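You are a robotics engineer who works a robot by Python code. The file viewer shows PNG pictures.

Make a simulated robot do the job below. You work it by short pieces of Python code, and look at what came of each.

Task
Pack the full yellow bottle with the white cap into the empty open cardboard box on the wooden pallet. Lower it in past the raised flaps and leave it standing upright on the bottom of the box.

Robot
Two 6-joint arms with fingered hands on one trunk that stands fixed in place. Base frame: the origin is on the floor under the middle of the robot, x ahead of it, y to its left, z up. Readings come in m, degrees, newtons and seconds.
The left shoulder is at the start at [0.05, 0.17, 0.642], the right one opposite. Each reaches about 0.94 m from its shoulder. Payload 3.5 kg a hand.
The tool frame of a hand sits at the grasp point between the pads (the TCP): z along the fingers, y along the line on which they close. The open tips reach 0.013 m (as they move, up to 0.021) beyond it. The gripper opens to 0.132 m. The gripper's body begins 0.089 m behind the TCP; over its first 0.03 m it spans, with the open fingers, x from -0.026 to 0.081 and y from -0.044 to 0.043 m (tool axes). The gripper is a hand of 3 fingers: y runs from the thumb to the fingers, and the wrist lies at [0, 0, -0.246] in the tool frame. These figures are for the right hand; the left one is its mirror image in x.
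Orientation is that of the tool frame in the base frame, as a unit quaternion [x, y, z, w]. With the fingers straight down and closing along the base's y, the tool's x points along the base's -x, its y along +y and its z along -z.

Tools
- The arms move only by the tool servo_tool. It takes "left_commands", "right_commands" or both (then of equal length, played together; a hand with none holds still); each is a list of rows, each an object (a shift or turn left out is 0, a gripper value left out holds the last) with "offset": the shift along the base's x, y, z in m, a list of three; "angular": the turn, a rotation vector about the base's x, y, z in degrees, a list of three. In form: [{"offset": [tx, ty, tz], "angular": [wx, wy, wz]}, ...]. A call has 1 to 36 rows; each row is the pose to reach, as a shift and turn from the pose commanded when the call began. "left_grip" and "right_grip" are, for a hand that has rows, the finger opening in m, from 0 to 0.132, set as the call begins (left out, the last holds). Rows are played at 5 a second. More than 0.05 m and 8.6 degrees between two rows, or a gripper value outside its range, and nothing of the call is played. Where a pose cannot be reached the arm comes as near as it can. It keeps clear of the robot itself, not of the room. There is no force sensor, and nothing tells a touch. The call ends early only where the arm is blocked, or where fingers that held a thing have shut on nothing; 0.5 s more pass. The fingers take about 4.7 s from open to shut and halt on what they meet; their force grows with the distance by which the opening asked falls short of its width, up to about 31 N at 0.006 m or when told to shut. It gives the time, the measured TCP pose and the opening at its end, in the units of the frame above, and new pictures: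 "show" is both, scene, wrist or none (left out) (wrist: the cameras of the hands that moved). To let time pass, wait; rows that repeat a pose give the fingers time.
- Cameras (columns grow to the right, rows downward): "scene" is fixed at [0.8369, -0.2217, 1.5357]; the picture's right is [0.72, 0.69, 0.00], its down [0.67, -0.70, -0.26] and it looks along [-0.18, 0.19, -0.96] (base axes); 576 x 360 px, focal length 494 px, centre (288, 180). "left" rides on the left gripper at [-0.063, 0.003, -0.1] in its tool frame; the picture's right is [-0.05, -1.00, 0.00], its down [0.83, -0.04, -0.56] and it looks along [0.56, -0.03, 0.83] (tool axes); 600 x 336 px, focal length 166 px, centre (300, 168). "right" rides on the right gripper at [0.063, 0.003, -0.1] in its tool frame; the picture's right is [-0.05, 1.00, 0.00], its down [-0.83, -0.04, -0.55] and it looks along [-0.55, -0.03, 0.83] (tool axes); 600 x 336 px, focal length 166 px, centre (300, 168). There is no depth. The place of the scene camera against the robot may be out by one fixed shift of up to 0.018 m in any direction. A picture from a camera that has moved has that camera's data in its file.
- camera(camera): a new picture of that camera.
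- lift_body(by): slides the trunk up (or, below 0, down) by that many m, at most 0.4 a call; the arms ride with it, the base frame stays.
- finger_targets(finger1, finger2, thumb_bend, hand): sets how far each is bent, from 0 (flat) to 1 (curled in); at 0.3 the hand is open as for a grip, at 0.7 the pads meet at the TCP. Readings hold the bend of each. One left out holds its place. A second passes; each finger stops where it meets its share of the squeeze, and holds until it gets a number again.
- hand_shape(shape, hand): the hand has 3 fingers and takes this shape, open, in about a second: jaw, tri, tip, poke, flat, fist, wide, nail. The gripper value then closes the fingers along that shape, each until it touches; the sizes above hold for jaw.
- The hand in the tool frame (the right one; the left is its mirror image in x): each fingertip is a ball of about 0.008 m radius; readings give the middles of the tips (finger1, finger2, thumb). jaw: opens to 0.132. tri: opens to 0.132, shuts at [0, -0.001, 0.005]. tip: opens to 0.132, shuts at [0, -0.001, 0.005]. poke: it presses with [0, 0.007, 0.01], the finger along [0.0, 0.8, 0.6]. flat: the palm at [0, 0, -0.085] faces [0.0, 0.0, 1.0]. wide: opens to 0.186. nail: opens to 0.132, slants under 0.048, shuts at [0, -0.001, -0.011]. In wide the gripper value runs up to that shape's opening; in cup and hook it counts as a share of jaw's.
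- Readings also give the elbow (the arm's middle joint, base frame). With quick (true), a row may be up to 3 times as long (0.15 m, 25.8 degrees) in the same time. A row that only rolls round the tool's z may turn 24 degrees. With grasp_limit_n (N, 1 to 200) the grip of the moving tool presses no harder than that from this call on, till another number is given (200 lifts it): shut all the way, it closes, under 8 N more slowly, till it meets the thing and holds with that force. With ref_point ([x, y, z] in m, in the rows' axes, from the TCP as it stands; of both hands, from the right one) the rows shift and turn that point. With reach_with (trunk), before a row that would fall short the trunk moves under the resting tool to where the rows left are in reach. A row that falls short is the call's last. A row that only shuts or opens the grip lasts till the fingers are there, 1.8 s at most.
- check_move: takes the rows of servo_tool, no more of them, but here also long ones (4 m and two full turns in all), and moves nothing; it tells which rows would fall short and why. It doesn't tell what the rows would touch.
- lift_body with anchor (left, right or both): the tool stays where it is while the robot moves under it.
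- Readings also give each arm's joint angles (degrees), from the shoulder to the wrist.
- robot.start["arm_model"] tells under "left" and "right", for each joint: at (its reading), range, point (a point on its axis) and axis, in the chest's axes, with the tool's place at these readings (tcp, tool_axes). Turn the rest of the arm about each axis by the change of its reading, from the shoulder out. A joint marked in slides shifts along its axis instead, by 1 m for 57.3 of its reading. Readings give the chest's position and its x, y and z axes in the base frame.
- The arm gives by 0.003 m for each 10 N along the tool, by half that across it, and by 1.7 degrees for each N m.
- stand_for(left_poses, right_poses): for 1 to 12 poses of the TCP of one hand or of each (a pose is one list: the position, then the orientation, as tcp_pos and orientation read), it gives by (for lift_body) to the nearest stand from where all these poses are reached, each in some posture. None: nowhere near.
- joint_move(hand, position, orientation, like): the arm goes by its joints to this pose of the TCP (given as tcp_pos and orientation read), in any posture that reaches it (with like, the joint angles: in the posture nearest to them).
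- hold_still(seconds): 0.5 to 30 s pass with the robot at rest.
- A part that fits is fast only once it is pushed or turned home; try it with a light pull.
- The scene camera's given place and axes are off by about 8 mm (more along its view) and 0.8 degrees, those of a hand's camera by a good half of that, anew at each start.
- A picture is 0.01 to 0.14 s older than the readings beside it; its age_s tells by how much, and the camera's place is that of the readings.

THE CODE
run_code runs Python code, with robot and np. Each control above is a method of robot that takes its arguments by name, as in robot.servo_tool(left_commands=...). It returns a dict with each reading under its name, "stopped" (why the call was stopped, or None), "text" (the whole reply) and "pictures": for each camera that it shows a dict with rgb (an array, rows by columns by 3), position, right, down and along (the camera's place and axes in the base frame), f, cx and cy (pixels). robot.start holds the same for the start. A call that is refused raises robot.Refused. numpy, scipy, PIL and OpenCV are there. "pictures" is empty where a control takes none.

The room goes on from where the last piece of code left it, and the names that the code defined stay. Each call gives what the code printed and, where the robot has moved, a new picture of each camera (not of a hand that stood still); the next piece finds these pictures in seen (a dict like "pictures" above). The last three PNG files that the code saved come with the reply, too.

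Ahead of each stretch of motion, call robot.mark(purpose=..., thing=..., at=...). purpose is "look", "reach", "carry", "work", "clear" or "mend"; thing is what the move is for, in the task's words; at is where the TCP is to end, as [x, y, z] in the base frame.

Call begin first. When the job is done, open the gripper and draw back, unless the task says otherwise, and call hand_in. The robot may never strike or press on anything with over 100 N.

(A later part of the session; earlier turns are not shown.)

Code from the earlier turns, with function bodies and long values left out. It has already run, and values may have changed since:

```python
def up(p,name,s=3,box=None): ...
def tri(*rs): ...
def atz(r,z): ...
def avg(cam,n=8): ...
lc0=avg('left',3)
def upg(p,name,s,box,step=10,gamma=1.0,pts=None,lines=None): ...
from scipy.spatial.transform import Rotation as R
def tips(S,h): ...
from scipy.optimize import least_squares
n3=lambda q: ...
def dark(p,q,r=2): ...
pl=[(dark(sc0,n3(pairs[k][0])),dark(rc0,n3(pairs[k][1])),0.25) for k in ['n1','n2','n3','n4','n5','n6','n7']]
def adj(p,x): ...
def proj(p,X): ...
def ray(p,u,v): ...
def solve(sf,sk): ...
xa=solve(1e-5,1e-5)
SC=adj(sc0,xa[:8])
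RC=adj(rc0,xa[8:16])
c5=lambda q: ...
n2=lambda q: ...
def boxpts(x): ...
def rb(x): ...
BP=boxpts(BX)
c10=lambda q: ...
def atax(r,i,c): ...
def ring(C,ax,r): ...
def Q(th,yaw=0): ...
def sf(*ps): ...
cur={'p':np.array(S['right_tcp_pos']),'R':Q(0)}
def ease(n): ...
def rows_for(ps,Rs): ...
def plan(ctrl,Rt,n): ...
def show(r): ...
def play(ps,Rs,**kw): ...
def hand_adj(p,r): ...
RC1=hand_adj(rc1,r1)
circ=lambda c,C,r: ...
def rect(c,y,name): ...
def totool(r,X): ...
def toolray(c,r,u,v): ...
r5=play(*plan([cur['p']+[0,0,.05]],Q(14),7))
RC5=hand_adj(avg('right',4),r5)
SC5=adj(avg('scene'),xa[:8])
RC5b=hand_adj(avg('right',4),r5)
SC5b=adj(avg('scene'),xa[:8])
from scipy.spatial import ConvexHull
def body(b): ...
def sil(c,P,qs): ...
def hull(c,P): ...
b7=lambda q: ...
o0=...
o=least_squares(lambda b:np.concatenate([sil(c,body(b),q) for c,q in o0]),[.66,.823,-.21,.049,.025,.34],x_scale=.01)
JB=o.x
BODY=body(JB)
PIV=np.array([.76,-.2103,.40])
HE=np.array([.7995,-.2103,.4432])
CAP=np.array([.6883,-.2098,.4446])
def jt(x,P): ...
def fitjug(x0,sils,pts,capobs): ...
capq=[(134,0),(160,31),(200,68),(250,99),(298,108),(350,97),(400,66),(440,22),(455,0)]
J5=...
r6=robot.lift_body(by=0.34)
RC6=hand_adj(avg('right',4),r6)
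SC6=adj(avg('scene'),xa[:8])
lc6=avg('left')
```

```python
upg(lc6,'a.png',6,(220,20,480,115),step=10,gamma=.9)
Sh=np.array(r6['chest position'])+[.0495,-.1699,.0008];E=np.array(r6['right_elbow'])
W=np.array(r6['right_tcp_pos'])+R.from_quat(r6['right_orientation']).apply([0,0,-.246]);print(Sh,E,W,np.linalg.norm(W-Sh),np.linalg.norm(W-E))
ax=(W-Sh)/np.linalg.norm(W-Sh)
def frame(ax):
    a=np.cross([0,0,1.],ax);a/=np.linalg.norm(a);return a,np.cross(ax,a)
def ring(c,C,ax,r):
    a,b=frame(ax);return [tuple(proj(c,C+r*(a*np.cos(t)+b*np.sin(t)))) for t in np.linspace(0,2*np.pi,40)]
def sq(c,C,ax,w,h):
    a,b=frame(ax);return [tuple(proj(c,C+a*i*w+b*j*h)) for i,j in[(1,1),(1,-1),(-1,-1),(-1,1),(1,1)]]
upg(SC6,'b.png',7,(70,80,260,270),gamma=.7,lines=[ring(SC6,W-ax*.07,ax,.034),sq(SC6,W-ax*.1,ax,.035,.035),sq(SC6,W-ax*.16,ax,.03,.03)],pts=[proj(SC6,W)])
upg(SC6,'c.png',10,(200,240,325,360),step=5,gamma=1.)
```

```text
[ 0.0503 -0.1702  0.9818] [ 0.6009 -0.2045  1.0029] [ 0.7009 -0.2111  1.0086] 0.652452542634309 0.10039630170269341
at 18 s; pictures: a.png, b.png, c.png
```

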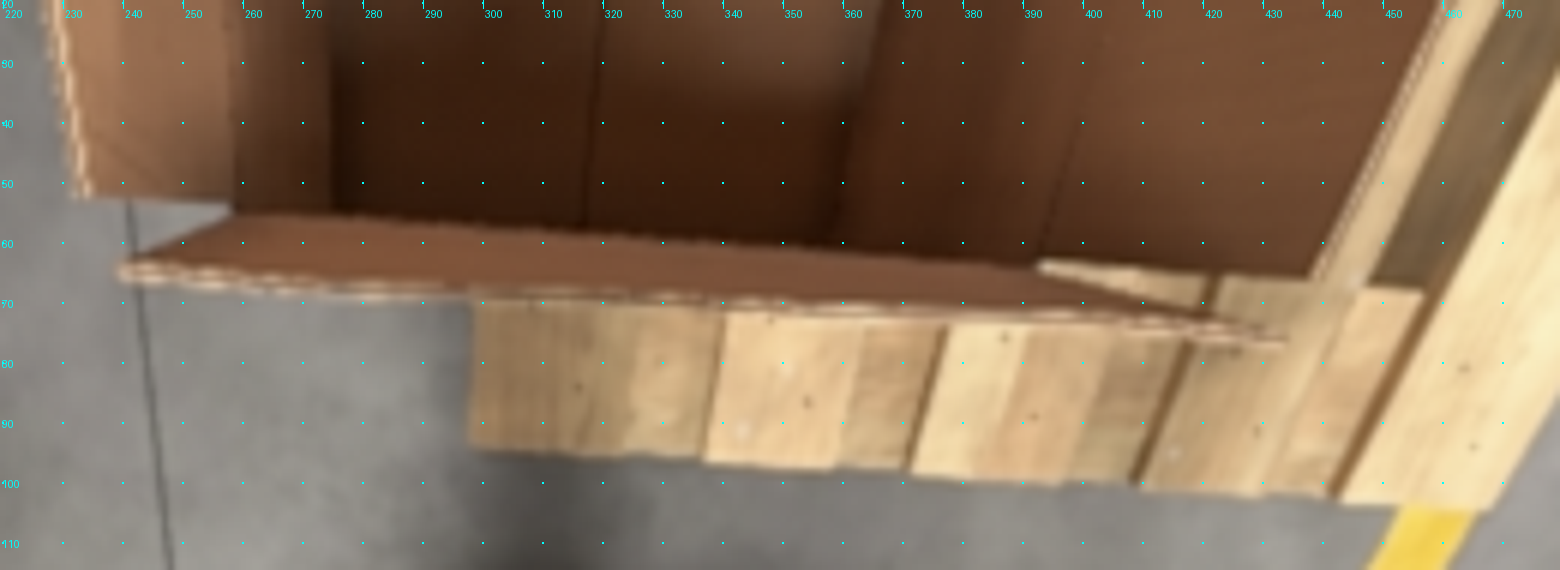

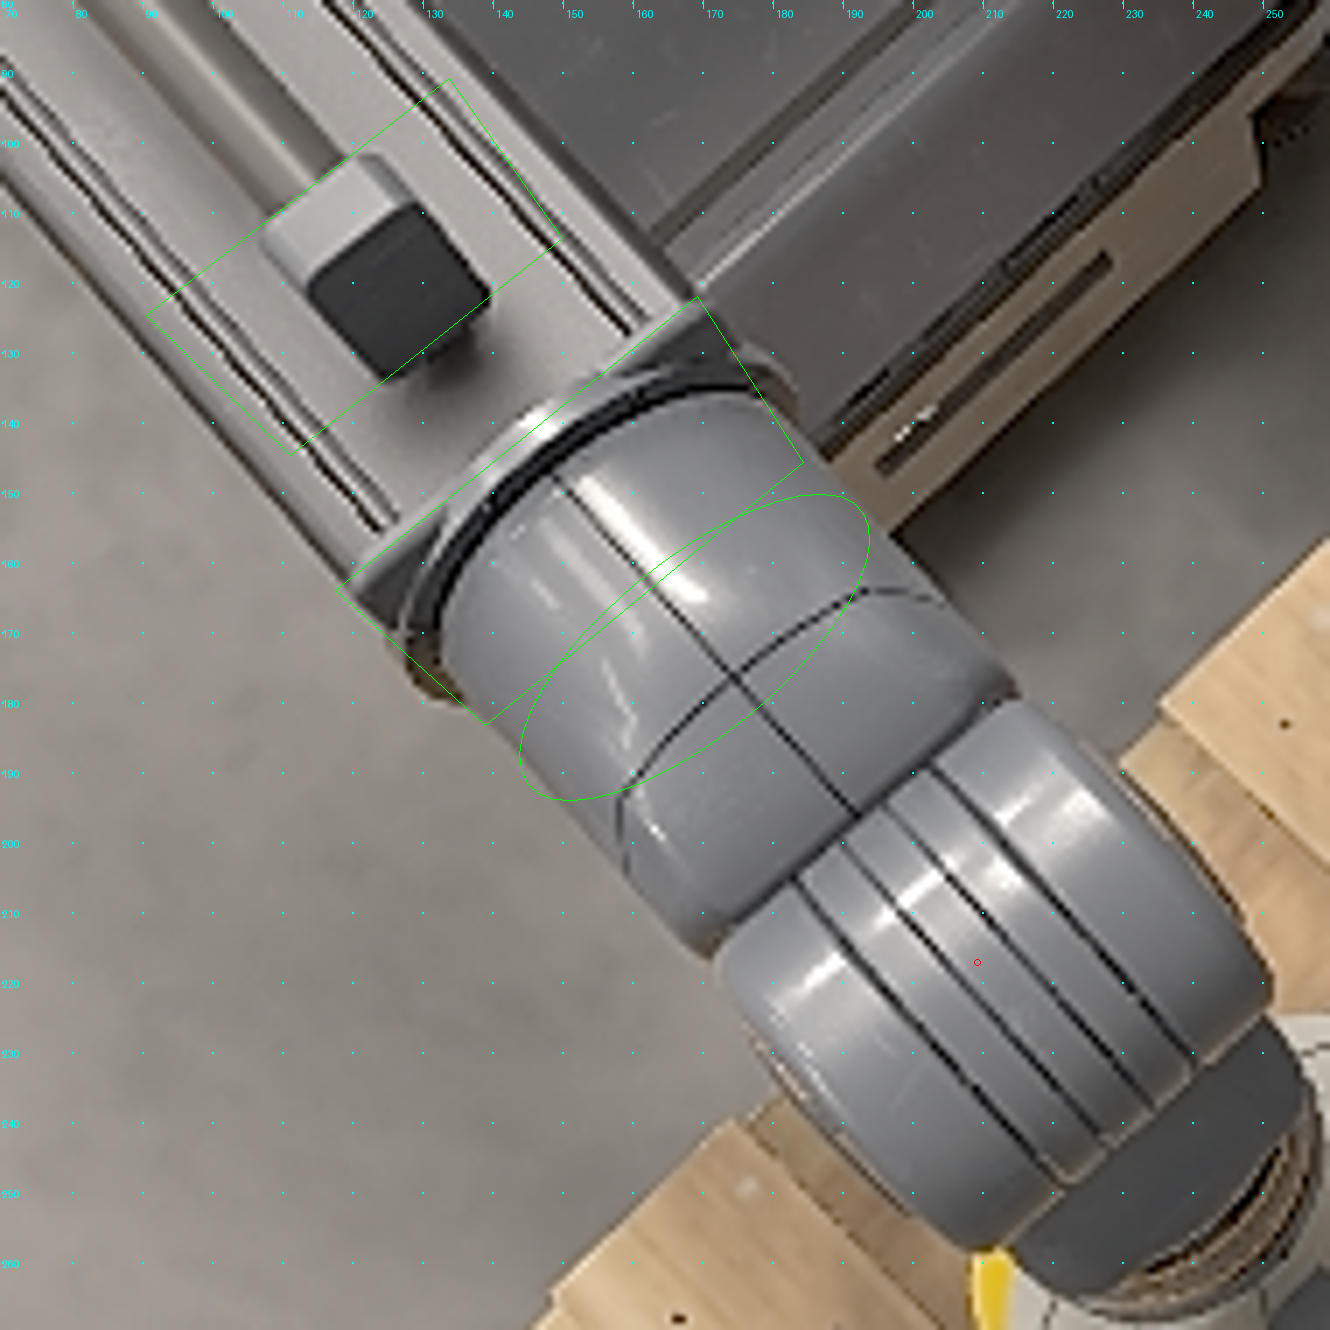

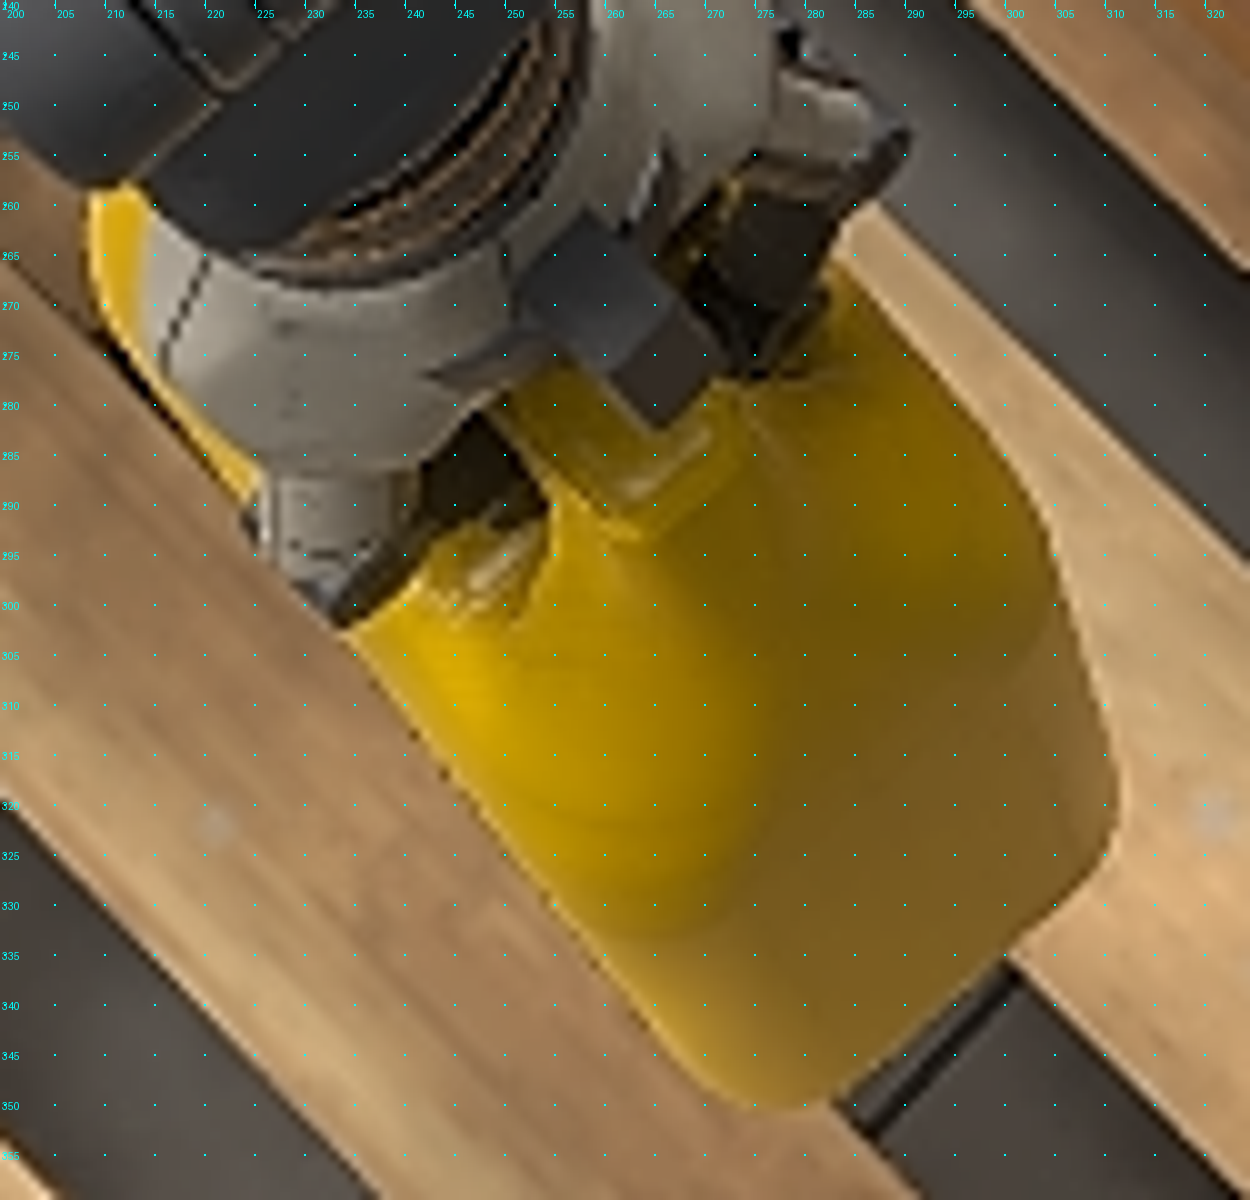

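```python
PL=[np.r_[xa[17+2*i:19+2*i],xa[16]] for i in range(len(pl))]
b6=lambda q:np.array([220+q[0]/6-.5,20+q[1]/6-.5])
known=[(PL[0],b6((1473,446))),(PL[1],b6((1464,368))),(PL[2],b6((1257,432))),(PL[4],b6((1033,416))),(PL[5],b6((1005,337))),(PL[6],b6((807,402))),(PL[14],b6((1173,453))),(PL[15],b6((742,431))),(atz(ray(RC,*n3((1492,244))),.1448),b6((578,387)))]
fl={'xnr':((75,620),(1288,345)),'xnl':((640,66),(118,272)),'ynl':((683,80),(82,196)),'ynr':((92,657),(1322,283)),'tnl':((603,274),(233,210))}
lc0a=lambda x:adj(lc0,np.r_[x[:6],0,0])
def f(x):
    c=adj(lc6,np.r_[x[:6],0,0]);r=[x[:3]/.004,x[3:6]/np.radians(.4)]+[(proj(c,X)-q)/.4 for X,q in known]
    for i,(k,(a,b)) in enumerate(fl.items()):
        X=x[6+3*i:9+3*i];r+=[(proj(SC,X)-c5(a))/.7,(proj(c,X)-b6(b))/.7]
    r.append((proj(lc0a(x),x[-3:])-n2((342,99)))/1.5)
    return np.concatenate(r)
o=least_squares(f,np.r_[np.zeros(6),np.concatenate([BP[k] for k in fl])],x_scale=.01);XL=np.r_[o.x[:6],0,0];print(XL,np.round(o.fun,1))
sd=np.sqrt(np.diag(np.linalg.inv(o.jac.T@o.jac)))
for i,k in enumerate(fl):print(k,o.x[6+3*i:9+3*i],sd[6+3*i:9+3*i],BP[k])
LC6=adj(lc6,XL)
# floor seam and floor edge of the box
for z in(.144,.15,.156,.162):
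    print(z,'seam',atz(ray(SC,*c5((332,716))),z)[:2],atz(ray(SC,*c5((738,1086))),z)[:2],atz(ray(LC6,*b6((585,215))),z)[:2],atz(ray(LC6,*b6((602,10))),z)[:2],atz(ray(adj(lc0,XL),*n2((660,112))),z)[:2])
J6=fitjug(J5+[0,0,.34,0,0,0],[(SC6,[(208.3,262),(211,273),(223,288),(236,305.5),(268,347.5),(277,350.5),(285,348.3),(305,330.5),(311.5,319),(307,302),(284,266.5),(298,282)])],[(SC6,HE,(268.5,288),.4),(RC6,HE,(290,297),.3)],[(RC6,[(u,v+1.2) for u,v in capq])])
```

```text
[ 0.0014  0.0027 -0.0031  0.0016  0.004   0.005   0.      0.    ] [ 0.3  0.7 -0.8  0.2  0.6  0.7  0.7  0.  -0.3  0.2 -0.6 -0.2  0.2  0.5
 -0.3  0.3  0.2  0.1  0.2  0.3  0.1 -0.4 -0.5  0.4 -1.1 -0.7 -0.2 -1.1
  0.   0.   0.   0.   0.2 -0.   0.1  0.1 -0.6 -0.3 -0.1 -0.6  0.6  0.2
  0.4 -1.  -0.1  1. ]
xnr [ 0.5787 -0.0191  0.6265] [0.0011 0.0012 0.003 ] [ 0.5779 -0.0183  0.6217]
xnl [0.5764 0.3236 0.6173] [0.0016 0.0032 0.0066] [0.579  0.3209 0.6217]
ynl [0.5942 0.3307 0.6182] [0.0014 0.0032 0.0062] [0.5934 0.332  0.6148]
ynr [ 0.5938 -0.0243  0.6222] [0.0011 0.0012 0.003 ] [ 0.5923 -0.0248  0.615 ]
tnl [0.5937 0.3206 0.4593] [0.0012 0.0025 0.0045] [0.5904 0.3239 0.458 ]
0.144 seam [0.595  0.1528] [0.9098 0.1508] [0.6005 0.1485] [0.7056 0.15  ] [0.5994 0.1481]
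0.15 seam [0.596  0.1511] [0.9095 0.1492] [0.6004 0.149 ] [0.7048 0.1505] [0.5994 0.149 ]
0.156 seam [0.5971 0.1495] [0.9092 0.1476] [0.6004 0.1495] [0.704 0.151] [0.5993 0.1499]
0.162 seam [0.5981 0.1479] [0.9089 0.1459] [0.6003 0.15  ] [0.7032 0.1515] [0.5993 0.1508]
piv [ 0.753  -0.2189  0.7896] rot [ -3.9697 -13.8719  -5.6711] min [ 0.6686 -0.2913  0.5159] max [ 0.8733 -0.1694  0.7272] 
 [-0.7 -0.2 -0.4  0.1  1.8 -0.4  0.  -0.  -0.5  0.2  1.1  1.4 -1.5 -1.4
  0.7 -0.6  0.3  0.1 -0.1 -0.  -0.2 -0.4 -0.1 -0.1 -0.2]
at 18 s; pictures: none, as the robot has not moved
```

```python
def inhand(J,r):
    Rt=R.from_quat(r['right_orientation']);return totool(r,jt(J,BODY)),Rt.inv()*R.from_rotvec(J[3:])
BT,RJ=inhand(J6,r6)
ZF=.152;ZT=.624
EDGE=np.array([[x,y,ZT] for x in(.576,.582) for y in np.arange(-.019,.2,.002)]+[[x,y,.620] for y in(-.028,-.021) for x in np.arange(.593,.8,.002)])
def armclear(W,Sh):
    ax=(W-Sh)/np.linalg.norm(W-Sh);a,b=frame(ax);D=EDGE-W;s=-D@ax;u=D@a;v=D@b;rr=np.hypot(u,v)
    def sdf(*ds):
        ds=np.stack(ds,1);return np.linalg.norm(np.clip(ds,0,None),axis=1)+np.minimum(ds.max(1),0)
    return np.array([sdf(rr-.0345,abs(s-.05)-.05).min(),sdf(rr-.038,abs(s-.099)-.004).min(),sdf(abs(u)-.034,abs(v)-.034,abs(s-.3)-.2).min()])
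def place(x,y,yaw,tilt=0,reach=.694):
    Rt=R.from_euler('z',yaw,degrees=True)*R.from_euler('y',-tilt,degrees=True)*RJ.inv()
    B=Rt.apply(BT);p=np.array([x,y,ZF-B[:,2].min()]);B=B+p
    W=p+Rt.apply([0,0,-.246]);h=np.hypot(W[0]-.0503,W[1]+.170);Sh=np.array([.0503,-.170,W[2]+np.sqrt(max(reach**2-h*h,0))])
    H=p+Rt.apply([[.012,-.069,-.057],[-.012,-.069,-.057],[.024,.067,-.057],[-.024,.067,-.057],[.081,.02,-.1],[.081,-.02,-.1],[-.055,0,-.11]])
    return dict(p=p,Rt=Rt,W=W,shz=Sh[2],arm=armclear(W,Sh),jug=(B.min(0)[:2]-[.596,-.016]),hand=(H.min(0)[:2]-[.596,-.016]))
for yaw,tilt in((-90,0),(-90,4),(-90,8),(-70,0),(-70,6)):
  for x,y in((.675,.06),(.675,.07),(.685,.07),(.675,.085),(.675,.10)):
    d=place(x,y,yaw,tilt);print(yaw,tilt,d['p'],'W',d['W'],'sh %.3f'%d['shz'],'arm',d['arm'],'jug',d['jug'],'hand',d['hand'])
```

```text
-90 0 [0.675  0.06   0.3877] W [0.6551 0.0602 0.6329] sh 0.884 arm [0.0018 0.0147 0.0153] jug [0.0202 0.018 ] hand [0.0048 0.0213]
-90 0 [0.675  0.07   0.3877] W [0.6551 0.0702 0.6329] sh 0.874 arm [0.0009 0.0131 0.0135] jug [0.0202 0.028 ] hand [0.0048 0.0313]
-90 0 [0.685  0.07   0.3877] W [0.6651 0.0702 0.6329] sh 0.847 arm [0.0013 0.004  0.0075] jug [0.0302 0.028 ] hand [0.0148 0.0313]
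-90 0 [0.675  0.085  0.3877] W [0.6551 0.0852 0.6329] sh 0.858 arm [-0.0006  0.0105  0.0105] jug [0.0202 0.043 ] hand [0.0048 0.0463]
-90 0 [0.675  0.1    0.3877] W [0.6551 0.1002 0.6329] sh 0.840 arm [-0.0024  0.0076  0.0072] jug [0.0202 0.058 ] hand [0.0048 0.0613]
-90 4 [0.675  0.06   0.3942] W [0.6551 0.0773 0.6388] sh 0.873 arm [0.0057 0.0165 0.0175] jug [0.0202 0.0021] hand [0.0048 0.0291]
-90 4 [0.675  0.07   0.3942] W [0.6551 0.0873 0.6388] sh 0.862 arm [0.0047 0.0147 0.0155] jug [0.0202 0.0121] hand [0.0048 0.0391]
-90 4 [0.685  0.07   0.3942] W [0.6651 0.0873 0.6388] sh 0.832 arm [0.0046 0.0058 0.01  ] jug [0.0302 0.0121] hand [0.0148 0.0391]
-90 4 [0.675  0.085  0.3942] W [0.6551 0.1023 0.6388] sh 0.843 arm [0.0029 0.0116 0.0122] jug [0.0202 0.0271] hand [0.0048 0.0541]
-90 4 [0.675  0.1    0.3942] W [0.6551 0.1173 0.6388] sh 0.821 arm [0.0008 0.0082 0.0085] jug [0.0202 0.0421] hand [0.0048 0.0691]
-90 8 [0.675  0.06   0.3996] W [0.6551 0.0943 0.6423] sh 0.857 arm [0.0072 0.0162 0.0174] jug [ 0.0202 -0.0134] hand [0.0048 0.0371]
-90 8 [0.675  0.07   0.3996] W [0.6551 0.1043 0.6423] sh 0.844 arm [0.006  0.0141 0.0151] jug [ 0.0202 -0.0034] hand [0.0048 0.0471]
-90 8 [0.685  0.07   0.3996] W [0.6651 0.1043 0.6423] sh 0.811 arm [0.0052 0.005  0.0096] jug [ 0.0302 -0.0034] hand [0.0148 0.0471]
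-90 8 [0.675  0.085  0.3996] W [0.6551 0.1193 0.6423] sh 0.822 arm [0.0039 0.0105 0.0114] jug [0.0202 0.0116] hand [0.0048 0.0621]
-90 8 [0.675  0.1    0.3996] W [0.6551 0.1343 0.6423] sh 0.795 arm [0.0012 0.0064 0.0071] jug [0.0202 0.0266] hand [0.0048 0.0771]
-70 0 [0.675  0.06   0.3877] W [0.6563 0.0534 0.6329] sh 0.887 arm [0.0025 0.0147 0.0156] jug [-0.0069  0.007 ] hand [0.0073 0.0232]
-70 0 [0.675  0.07   0.3877] W [0.6563 0.0634 0.6329] sh 0.878 arm [0.0016 0.0131 0.0138] jug [-0.0069  0.017 ] hand [0.0073 0.0332]
-70 0 [0.685  0.07   0.3877] W [0.6663 0.0634 0.6329] sh 0.851 arm [0.0021 0.0042 0.0082] jug [0.0031 0.017 ] hand [0.0173 0.0332]
-70 0 [0.675  0.085  0.3877] W [0.6563 0.0784 0.6329] sh 0.863 arm [0.0002 0.0106 0.0109] jug [-0.0069  0.032 ] hand [0.0073 0.0482]
-70 0 [0.675  0.1    0.3877] W [0.6563 0.0934 0.6329] sh 0.845 arm [-0.0015  0.0078  0.0078] jug [-0.0069  0.047 ] hand [0.0073 0.0632]
-70 6 [0.675 0.06  0.397] W [0.6475 0.0775 0.6409] sh 0.893 arm [0.0066 0.0249 0.0252] jug [-0.0046 -0.0152] hand [0.0055 0.0343]
-70 6 [0.675 0.07  0.397] W [0.6475 0.0875 0.6409] sh 0.883 arm [0.0058 0.0232 0.0233] jug [-0.0046 -0.0052] hand [0.0055 0.0443]
-70 6 [0.685 0.07  0.397] W [0.6575 0.0875 0.6409] sh 0.857 arm [0.0067 0.0142 0.0159] jug [ 0.0054 -0.0052] hand [0.0155 0.0443]
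-70 6 [0.675 0.085 0.397] W [0.6475 0.1025 0.6409] sh 0.866 arm [0.0044 0.0204 0.0201] jug [-0.0046  0.0098] hand [0.0055 0.0593]
-70 6 [0.675 0.1   0.397] W [0.6475 0.1175 0.6409] sh 0.847 arm [0.0028 0.0173 0.0166] jug [-0.0046  0.0248] hand [0.0055 0.0743]
at 18 s; pictures: none, as the robot has not moved
```

```python
d=place(.68,.075,-90,1);RT=d['Rt']
ps,Rs=plan([[.745,-.22,.945],[.72,-.15,.92],[.682,.078,.905]],RT,22)
LH=np.array(r6['left_tcp_pos'])+np.array([[.01,-.084,0],[.028,-.05,.1],[.09,-.02,.09],[.09,-.02,.15],[.04,-.04,.25]])
for p,Rm in zip(ps,Rs):
    B=Rm.apply(np.vstack([BT,[[.081,0,-.1],[.1,0,-.06]]]))+p;W=p+Rm.apply([0,0,-.246])
    print(p,'ymax %.3f zmin %.3f reach %.3f left %.3f'%(B[:,1].max(),B[:,2].min(),np.linalg.norm(W-Sh),np.linalg.norm(B[:,None]-LH[None],axis=2).min()))
print(robot.check_move(right_commands=rows_for(ps,Rs))['text'])
```

```text
[ 0.761  -0.2111  0.7716] ymax -0.169 zmin 0.518 reach 0.653 left 0.359
[ 0.7604 -0.2114  0.7777] ymax -0.167 zmin 0.524 reach 0.653 left 0.357
[ 0.7594 -0.2117  0.7877] ymax -0.165 zmin 0.534 reach 0.654 left 0.352
[ 0.7579 -0.2117  0.8015] ymax -0.161 zmin 0.548 reach 0.654 left 0.345
[ 0.7558 -0.2111  0.8187] ymax -0.156 zmin 0.566 reach 0.655 left 0.337
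[ 0.7528 -0.209   0.8389] ymax -0.148 zmin 0.587 reach 0.657 left 0.328
[ 0.7486 -0.2038  0.8611] ymax -0.137 zmin 0.609 reach 0.658 left 0.313
[ 0.7428 -0.1929  0.8832] ymax -0.120 zmin 0.632 reach 0.659 left 0.292
[ 0.7355 -0.1737  0.9007] ymax -0.094 zmin 0.651 reach 0.658 left 0.266
[ 0.7278 -0.1485  0.9106] ymax -0.063 zmin 0.661 reach 0.657 left 0.237
[ 0.7207 -0.1208  0.9147] ymax -0.030 zmin 0.666 reach 0.656 left 0.210
[ 0.7141 -0.0927  0.9156] ymax 0.002 zmin 0.668 reach 0.657 left 0.186
[ 0.7082 -0.0651  0.9149] ymax 0.034 zmin 0.669 reach 0.658 left 0.153
[ 0.7029 -0.0385  0.9134] ymax 0.063 zmin 0.669 reach 0.661 left 0.126
[ 0.6981 -0.0136  0.9117] ymax 0.090 zmin 0.668 reach 0.664 left 0.104
[0.6939 0.0092 0.91  ] ymax 0.114 zmin 0.668 reach 0.668 left 0.089
[0.6903 0.0293 0.9085] ymax 0.135 zmin 0.668 reach 0.672 left 0.076
[0.6874 0.0463 0.9072] ymax 0.152 zmin 0.668 reach 0.675 left 0.063
[0.685  0.06   0.9062] ymax 0.166 zmin 0.668 reach 0.678 left 0.056
[0.6834 0.0699 0.9055] ymax 0.175 zmin 0.668 reach 0.681 left 0.052
[0.6823 0.076  0.9051] ymax 0.181 zmin 0.668 reach 0.682 left 0.051
[0.682 0.078 0.905] ymax 0.183 zmin 0.668 reach 0.683 left 0.051
every row is in reach
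right fingertips at the last pose, as now bent (base frame): [[0.677, 0.091, 0.918], [0.68, 0.067, 0.918], [0.678, 0.079, 0.92]]
at 18 s; pictures: scene
```

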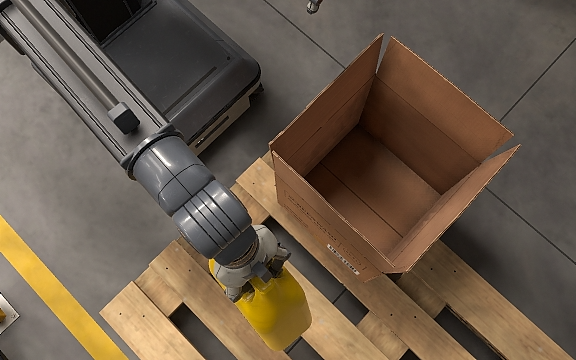

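```python
robot.mark(purpose='carry',thing='yellow bottle with the white cap',at=[0.68,0.075,0.39])
r7=play(ps,Rs)
RC7=hand_adj(avg('right',4),r7);SC7=adj(avg('scene'),xa[:8]);LC7=adj(avg('left',4),XL)
def jpred(J,r0,r):
    Rt=R.from_quat(r['right_orientation']);R0=R.from_quat(r0['right_orientation'])
    return np.r_[Rt.apply(totool(r0,J[:3]))+r['right_tcp_pos'],(Rt*R0.inv()*R.from_rotvec(J[3:])).as_rotvec()]
J7=jpred(J6,r6,r7)
upg(SC7,'a.png',6,(240,0,460,220),step=10,lines=[hull(SC7,jt(J7,BODY))],pts=[proj(SC7,jt(J7,HE))])
upg(LC7,'b.png',3,(200,0,600,336),step=20,lines=[hull(LC7,jt(J7,BODY))])
```

```text
stopped None
time 22.4
right_tcp_pos [0.6827, 0.0779, 0.9051]
right_orientation [0.675, 0.737, 0.019, 0.034]
right_opening 0.0
right_bend [0.8, 0.79, 0.87]
right_fingertips [[0.0119, -0.003, -0.0136], [-0.012, -0.0028, -0.0121], [0.0006, -0.0011, -0.0142]]
right_joint angles [-22.4, 104.5, 0.0, 15.1, -2.7, -100.8, 16.8]
left_tcp_pos [0.531, 0.2127, 0.8595]
chest position [0.0007, 0.0001, 0.981]
chest axes [[1.0, 0.0, -0.0011], [0.0, 1.0, -0.0004], [0.0011, 0.0004, 1.0]]
tool rot [  2.3905  -4.2777 -84.9252] cmd [0.682 0.078 0.905]
at 22 s; pictures: scene, right, a.png, b.png
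```

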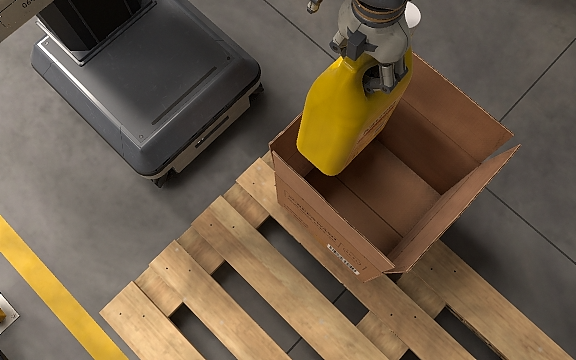

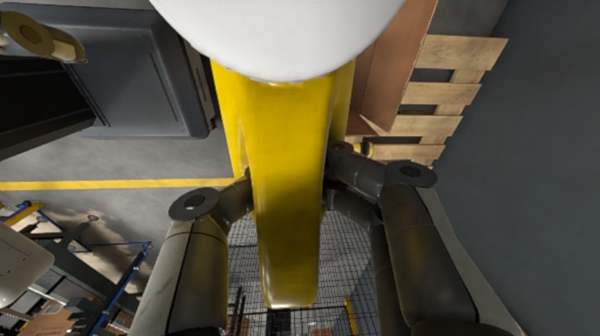

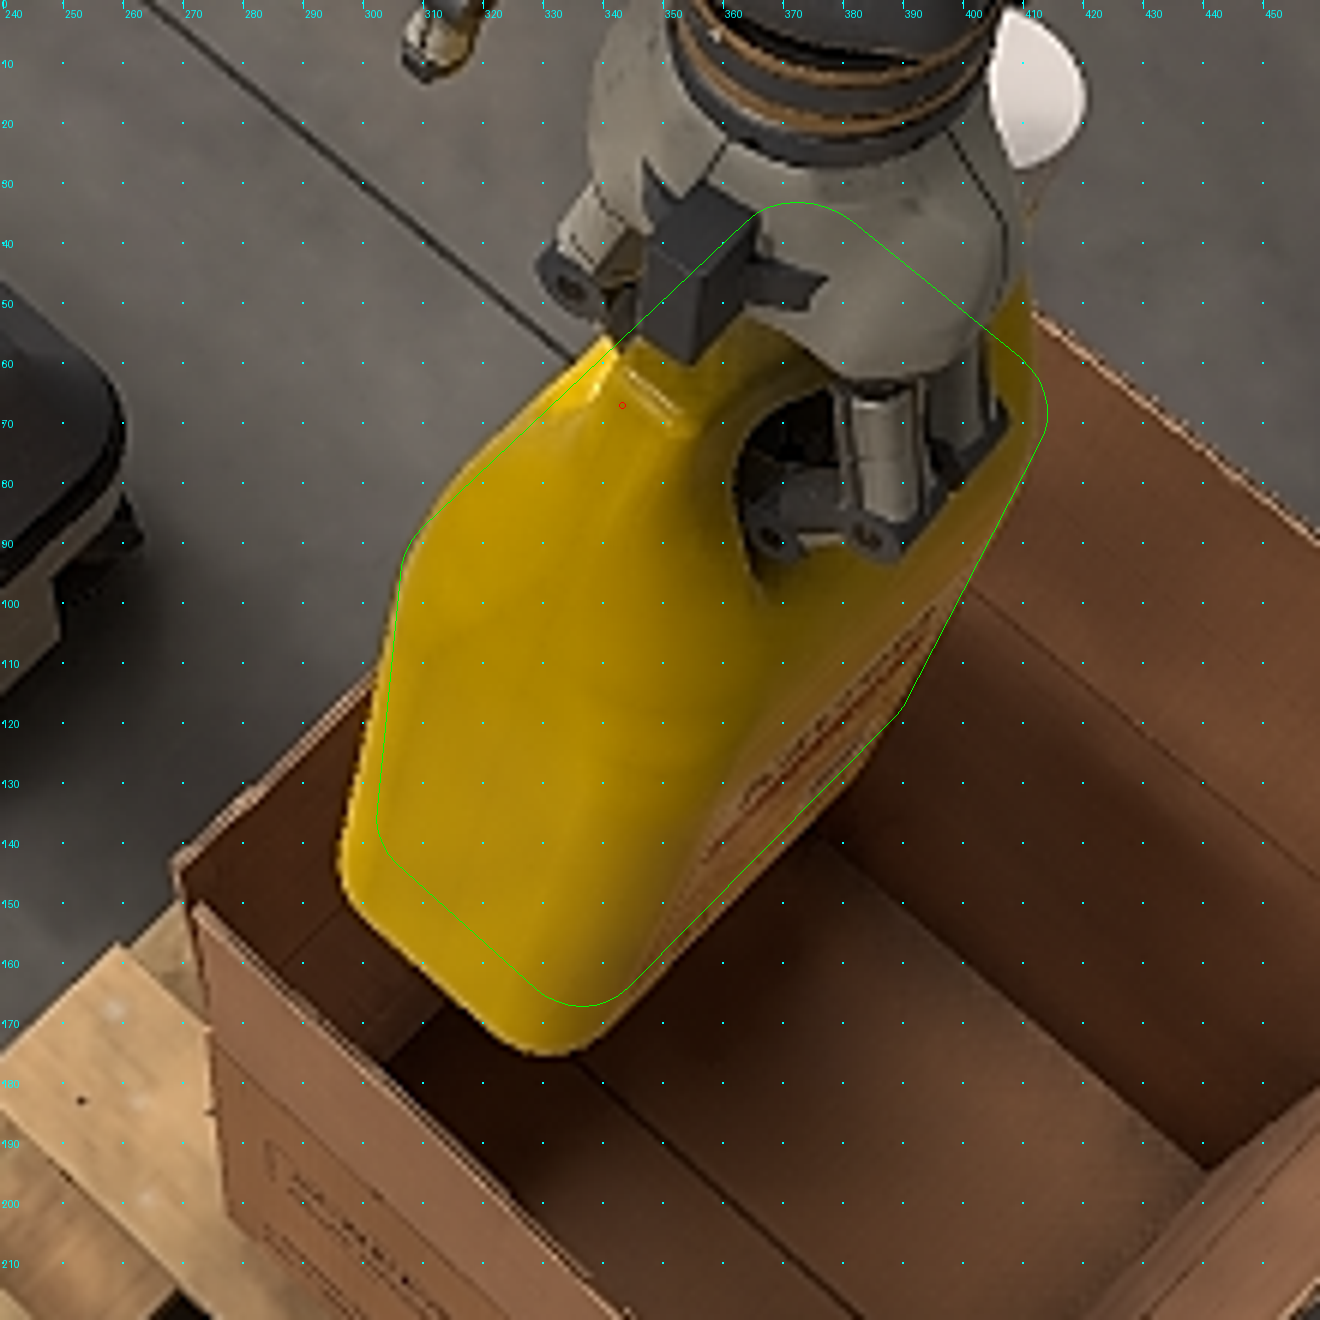

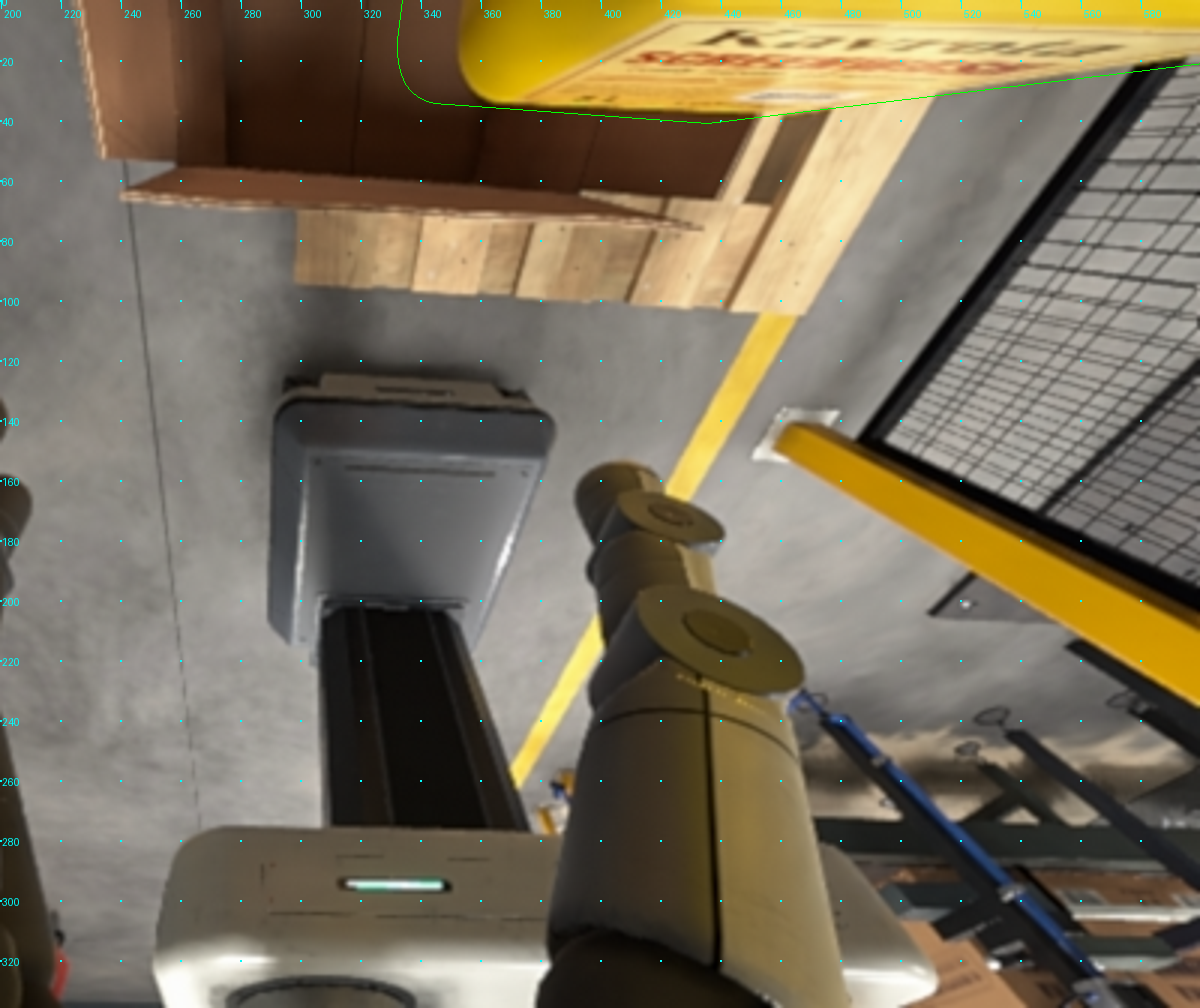

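```python
def caprim(c,us=(200,240,270,300,330)):
    a=c['rgb'];out=[]
    for u in us:
        col=a[:,u,2];ref=col[0]
        g=np.diff(col);v=int(np.argmin(g[:220]));out.append((u,v+.5))
    for v in (2,20):
        g=np.diff(a[v,:,2]);out+=[(int(np.argmax(g[100:280]))+100.5,v),(int(np.argmin(g[300:480]))+300.5,v)]
    return out
cq=caprim(RC7);print(cq)
s6=lambda q:(240+q[0]/6-.5,q[1]/6-.5);l3=lambda q:(200+q[0]/3-.5,q[1]/3-.5)
J7=fitjug(J7,[(SC7,[s6(q) for q in[(385,610),(355,760),(337,865),(352,910),(420,972),(500,1038),(550,1056),(610,1030),(720,920),(820,818),(870,755),(930,655)]]),(LC7,[l3(q) for q in[(459,50),(465,80),(490,101),(600,107),(740,115),(900,101),(1100,72),(465,10)]])],[(RC7,HE,(289,309),.2)],[(RC7,cq),(SC7,[s6(q) for q in[(1086,95),(1060,40),(1070,145),(1025,168)]])])
print((R.from_rotvec(J7[3:])).as_euler('ZYX',degrees=True))
print('tips in jug frame',R.from_rotvec(J7[3:]).inv().apply(tips(r7,'right')-J7[:3])+PIV)
BT,RJ=inhand(J7,r7)
for yaw,tilt in((-90,0),(-90,3),(-90,6)):
  for x,y in((.678,.07),(.678,.085),(.678,.095)):
    d=place(x,y,yaw,tilt);print(yaw,tilt,d['p'],'W',d['W'],'sh %.3f'%d['shz'],'arm',d['arm'],'jug',d['jug'],'hand',d['hand'])
```

```text
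[(200, 52.5), (240, 73.5), (270, 84.5), (300, 79.5), (330, 71.5), (150.5, 2), (404.5, 2), (165.5, 20), (430.5, 20)]
piv [0.6732 0.0817 0.9276] rot [ -5.0039  -6.0171 -89.6218] min [ 0.6247 -0.0089  0.6611] max [0.725  0.1751 0.8545] 
 [-0.7 -0.5 -0.8 -1.  -0.9 -1.5 -1.   0.9  0.9  0.7  0.5  1.4 -1.3 -0.8
  0.8  1.   1.3  0.6 -0.7 -1.4  1.4 -0.1  1.8  0.7  0.4 -1.2 -2.   2.5
 -4.   2.3  1.4  1.9 -0.3  3.5  3. ]
[-89.7841  -7.0225   0.633 ]
tips in jug frame [[ 0.7509 -0.2059  0.3916]
 [ 0.7744 -0.2037  0.3877]
 [ 0.762  -0.2031  0.3912]]
-90 0 [0.678  0.07   0.3851] W [0.6621 0.0445 0.6293] sh 0.877 arm [0.0004 0.0079 0.0098] jug [0.0236 0.0267] hand [0.0087 0.02  ]
-90 0 [0.678  0.085  0.3851] W [0.6621 0.0595 0.6293] sh 0.863 arm [-0.001   0.0056  0.007 ] jug [0.0236 0.0417] hand [0.0087 0.035 ]
-90 0 [0.678  0.095  0.3851] W [0.6621 0.0695 0.6293] sh 0.853 arm [-0.0021  0.0039  0.0053] jug [0.0236 0.0517] hand [0.0087 0.045 ]
-90 3 [0.678 0.07  0.39 ] W [0.6621 0.0573 0.6352] sh 0.871 arm [0.0048 0.0108 0.0133] jug [0.0236 0.0149] hand [0.0087 0.0255]
-90 3 [0.678 0.085 0.39 ] W [0.6621 0.0723 0.6352] sh 0.856 arm [0.0032 0.0082 0.0107] jug [0.0236 0.0299] hand [0.0087 0.0405]
-90 3 [0.678 0.095 0.39 ] W [0.6621 0.0823 0.6352] sh 0.844 arm [0.002  0.0063 0.0089] jug [0.0236 0.0399] hand [0.0087 0.0505]
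-90 6 [0.678  0.07   0.3943] W [0.6621 0.0701 0.6398] sh 0.863 arm [0.0077 0.0126 0.0157] jug [0.0236 0.0033] hand [0.0087 0.0312]
-90 6 [0.678  0.085  0.3943] W [0.6621 0.0851 0.6398] sh 0.845 arm [0.006  0.0097 0.0129] jug [0.0236 0.0183] hand [0.0087 0.0462]
-90 6 [0.678  0.095  0.3943] W [0.6621 0.0951 0.6398] sh 0.832 arm [0.0046 0.0075 0.0109] jug [0.0236 0.0283] hand [0.0087 0.0562]
at 22 s; pictures: none, as the robot has not moved
```

```python
RT2=R.from_euler('x',4,degrees=True)*cur['R']
ps,Rs=plan([[.681,.10,.875],[.68,.094,.80],[.68,.092,.56]],RT2,16)
for p,Rm in list(zip(ps,Rs))[::3]:
    W=p+Rm.apply([0,0,-.246]);B=cur['R'].apply(BT)+p;print(p,'reach %.3f'%np.linalg.norm(W-Sh),B.min(0))
c=robot.check_move(right_commands=rows_for(ps,Rs))['text'];print(c)
assert c.startswith('every')
robot.mark(purpose='carry',thing='yellow bottle with the white cap',at=[0.68,0.07,0.39])
r8=play(ps,Rs)
def look(r,J0,r0):
    a=hand_adj(avg('right',4),r);b=adj(avg('scene'),xa[:8]);c=adj(avg('left',4),XL);J=jpred(J0,r0,r)
    upg(b,'a.png',7,(240,50,420,220),step=10,lines=[hull(b,jt(J,BODY))],gamma=.8)
    upg(c,'b.png',5,(280,0,540,160),step=10,lines=[hull(c,jt(J,BODY))],gamma=.8)
    return a,b,c,J
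RC8,SC8,LC8,J8=look(r8,J7,r7)
```

```text
[0.6819 0.0799 0.9022] reach 0.683 [ 0.6241 -0.0071  0.658 ]
[0.681  0.0918 0.8566] reach 0.676 [0.6232 0.0048 0.6124]
[0.6804 0.0943 0.7677] reach 0.665 [0.6225 0.0073 0.5235]
[0.6801 0.0932 0.6673] reach 0.665 [0.6222 0.0062 0.4231]
[0.68   0.0923 0.5893] reach 0.676 [0.6222 0.0053 0.3451]
[0.68  0.092 0.56 ] reach 0.682 [0.6222 0.0051 0.3158]
every row is in reach
right fingertips at the last pose, as now bent (base frame): [[0.674, 0.104, 0.574], [0.677, 0.08, 0.572], [0.676, 0.092, 0.575]]
stopped None
time 26.0
right_tcp_pos [0.6788, 0.0919, 0.5595]
right_orientation [0.676, 0.736, 0.045, 0.015]
right_opening 0.0
right_bend [0.8, 0.79, 0.86]
right_fingertips [[0.0119, -0.003, -0.0136], [-0.0124, -0.0024, -0.0128], [-0.0001, -0.0007, -0.0127]]
right_joint angles [-22.4, 75.2, 0.0, 14.9, 0.7, -69.7, 17.3]
left_tcp_pos [0.5317, 0.2144, 0.8611]
chest position [0.0007, 0.0001, 0.981]
chest axes [[1.0, 0.0, -0.0011], [0.0, 1.0, -0.0004], [0.0011, 0.0004, 1.0]]
tool rot [  5.6626  -1.8875 -85.0647] cmd [0.68  0.092 0.56 ]
at 26 s; pictures: scene, right, a.png, b.png
```

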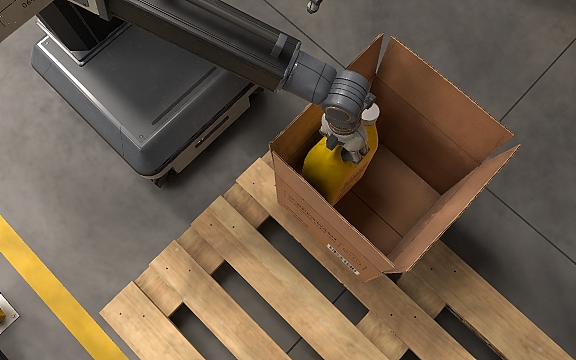

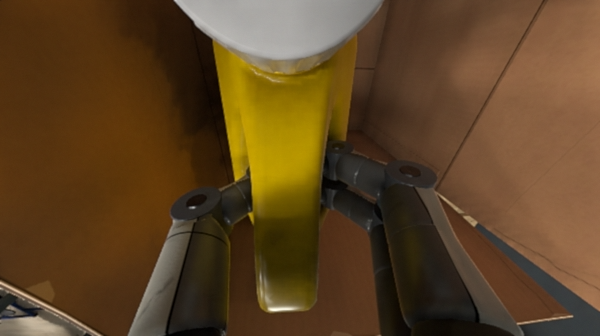

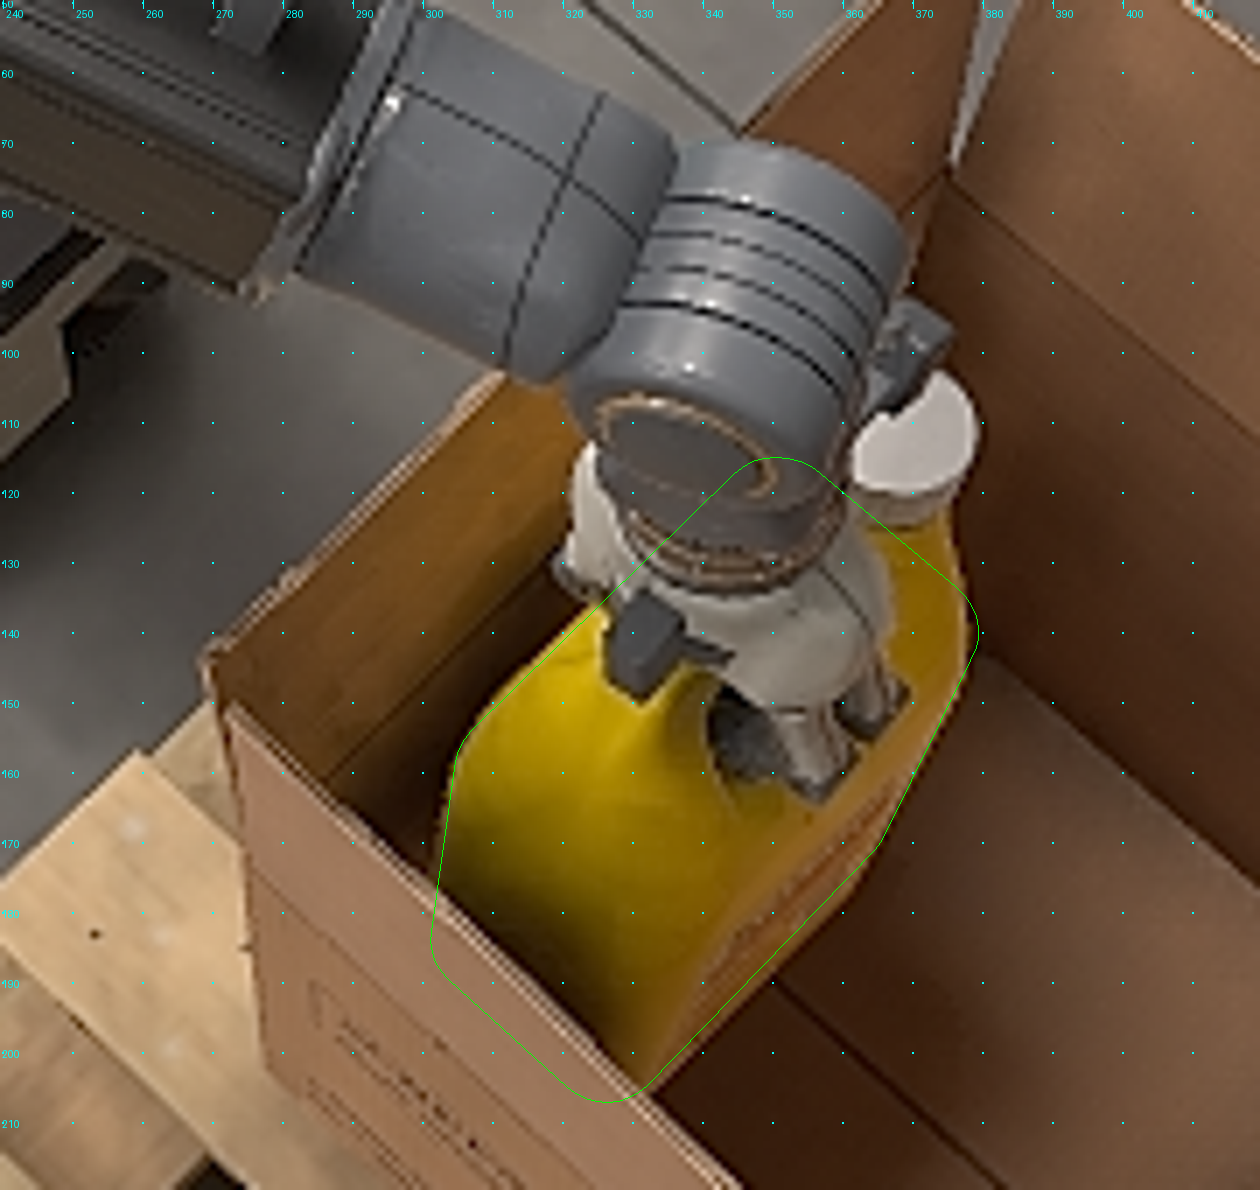

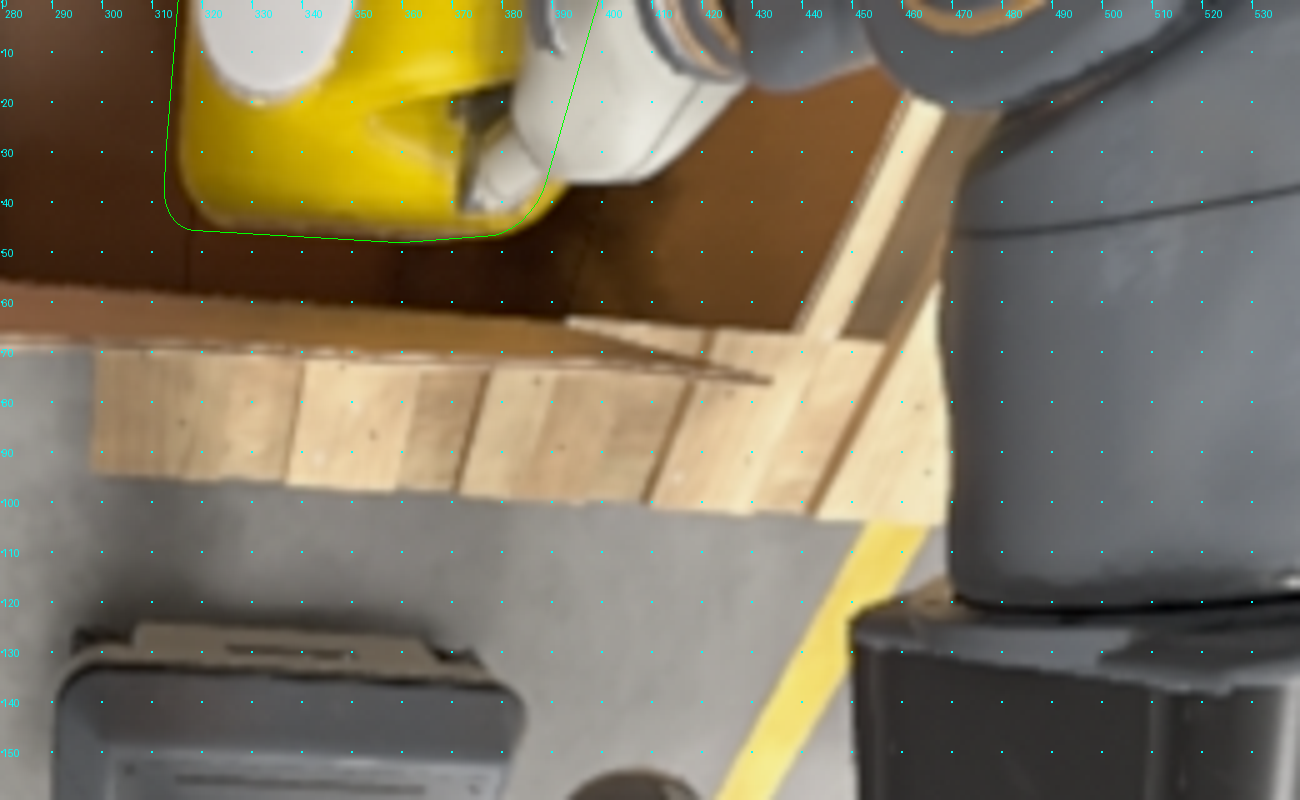

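```python
upg(RC8,'a.png',8,(0,255,130,336),step=10,gamma=.7)
upg(RC8,'b.png',6,(420,180,600,336),step=10,gamma=.7)
for q in [(2,282),(50,307),(98,333)]:print(q,atax(ray(RC8,*q),0,.5795))
for q in [(480,226),(570,322)]:print(q,atax(ray(RC8,*q),1,-.0245))
l5=lambda q:(280+q[0]/5-.5,q[1]/5-.5);s7=lambda q:(240+q[0]/7-.5,50+q[1]/7-.5)
for q in [(450,361),(600,364),(680,373),(770,381)]:print('flap',atz(ray(LC8,*l5(q)),.624))
print('wall',atz(ray(LC8,*l5((450,312))),.459),atz(ray(LC8,*l5((570,318))),.459))
J8=fitjug(J8,[(SC8,[s7(q) for q in[(450,790),(437,860),(540,660),(700,1047),(830,922),(880,845),(950,715)]]),(LC8,[l5(q) for q in[(183,60),(180,160),(215,220),(330,238),(450,241),(530,222)]])],[(RC8,HE,(287.5,312),.2)],[(RC8,[(175,0),(215,39),(280,59),(330,49),(383,2)]),(SC8,[s7(q) for q in[(979,435),(950,378),(915,494),(853,460)]]),(LC8,[l5(q) for q in[(200,15),(265,94),(350,15)]])])
print((R.from_rotvec(J8[3:])).as_euler('ZYX',degrees=True))
print('tips in jug frame',R.from_rotvec(J8[3:]).inv().apply(tips(r8,'right')-J8[:3])+PIV)
```

```text
(2, 282) [0.5795 0.0889 0.6253]
(50, 307) [0.5795 0.0701 0.625 ]
(98, 333) [0.5795 0.0415 0.6248]
(480, 226) [ 0.9171 -0.0245  0.5314]
(570, 322) [ 0.8931 -0.0245  0.6254]
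flap [0.5791 0.0955 0.624 ]
flap [0.5811 0.0427 0.624 ]
flap [0.58   0.0135 0.624 ]
flap [ 0.5794 -0.0195  0.624 ]
wall [0.5923 0.041  0.459 ] [ 0.5931 -0.0209  0.459 ]
piv [0.668  0.095  0.5825] rot [ -3.5727  -7.0122 -90.6957] min [0.6213 0.0054 0.3156] max [0.7274 0.1891 0.51  ] 
 [-1.  -1.   0.5  0.3  0.6 -0.2  0.6  0.1 -1.  -0.3  1.4  0.6 -0.3  0.3
  0.1  2.   2.   0.5 -0.7 -2.6  1.3 -2.4  2.5 -3.6 -0.9 -1.6 -1. ]
[-90.9532  -6.7085   2.244 ]
tips in jug frame [[ 0.751  -0.2051  0.3916]
 [ 0.7747 -0.2021  0.3869]
 [ 0.7624 -0.2016  0.3889]]
at 26 s; pictures: a.png, b.png
```

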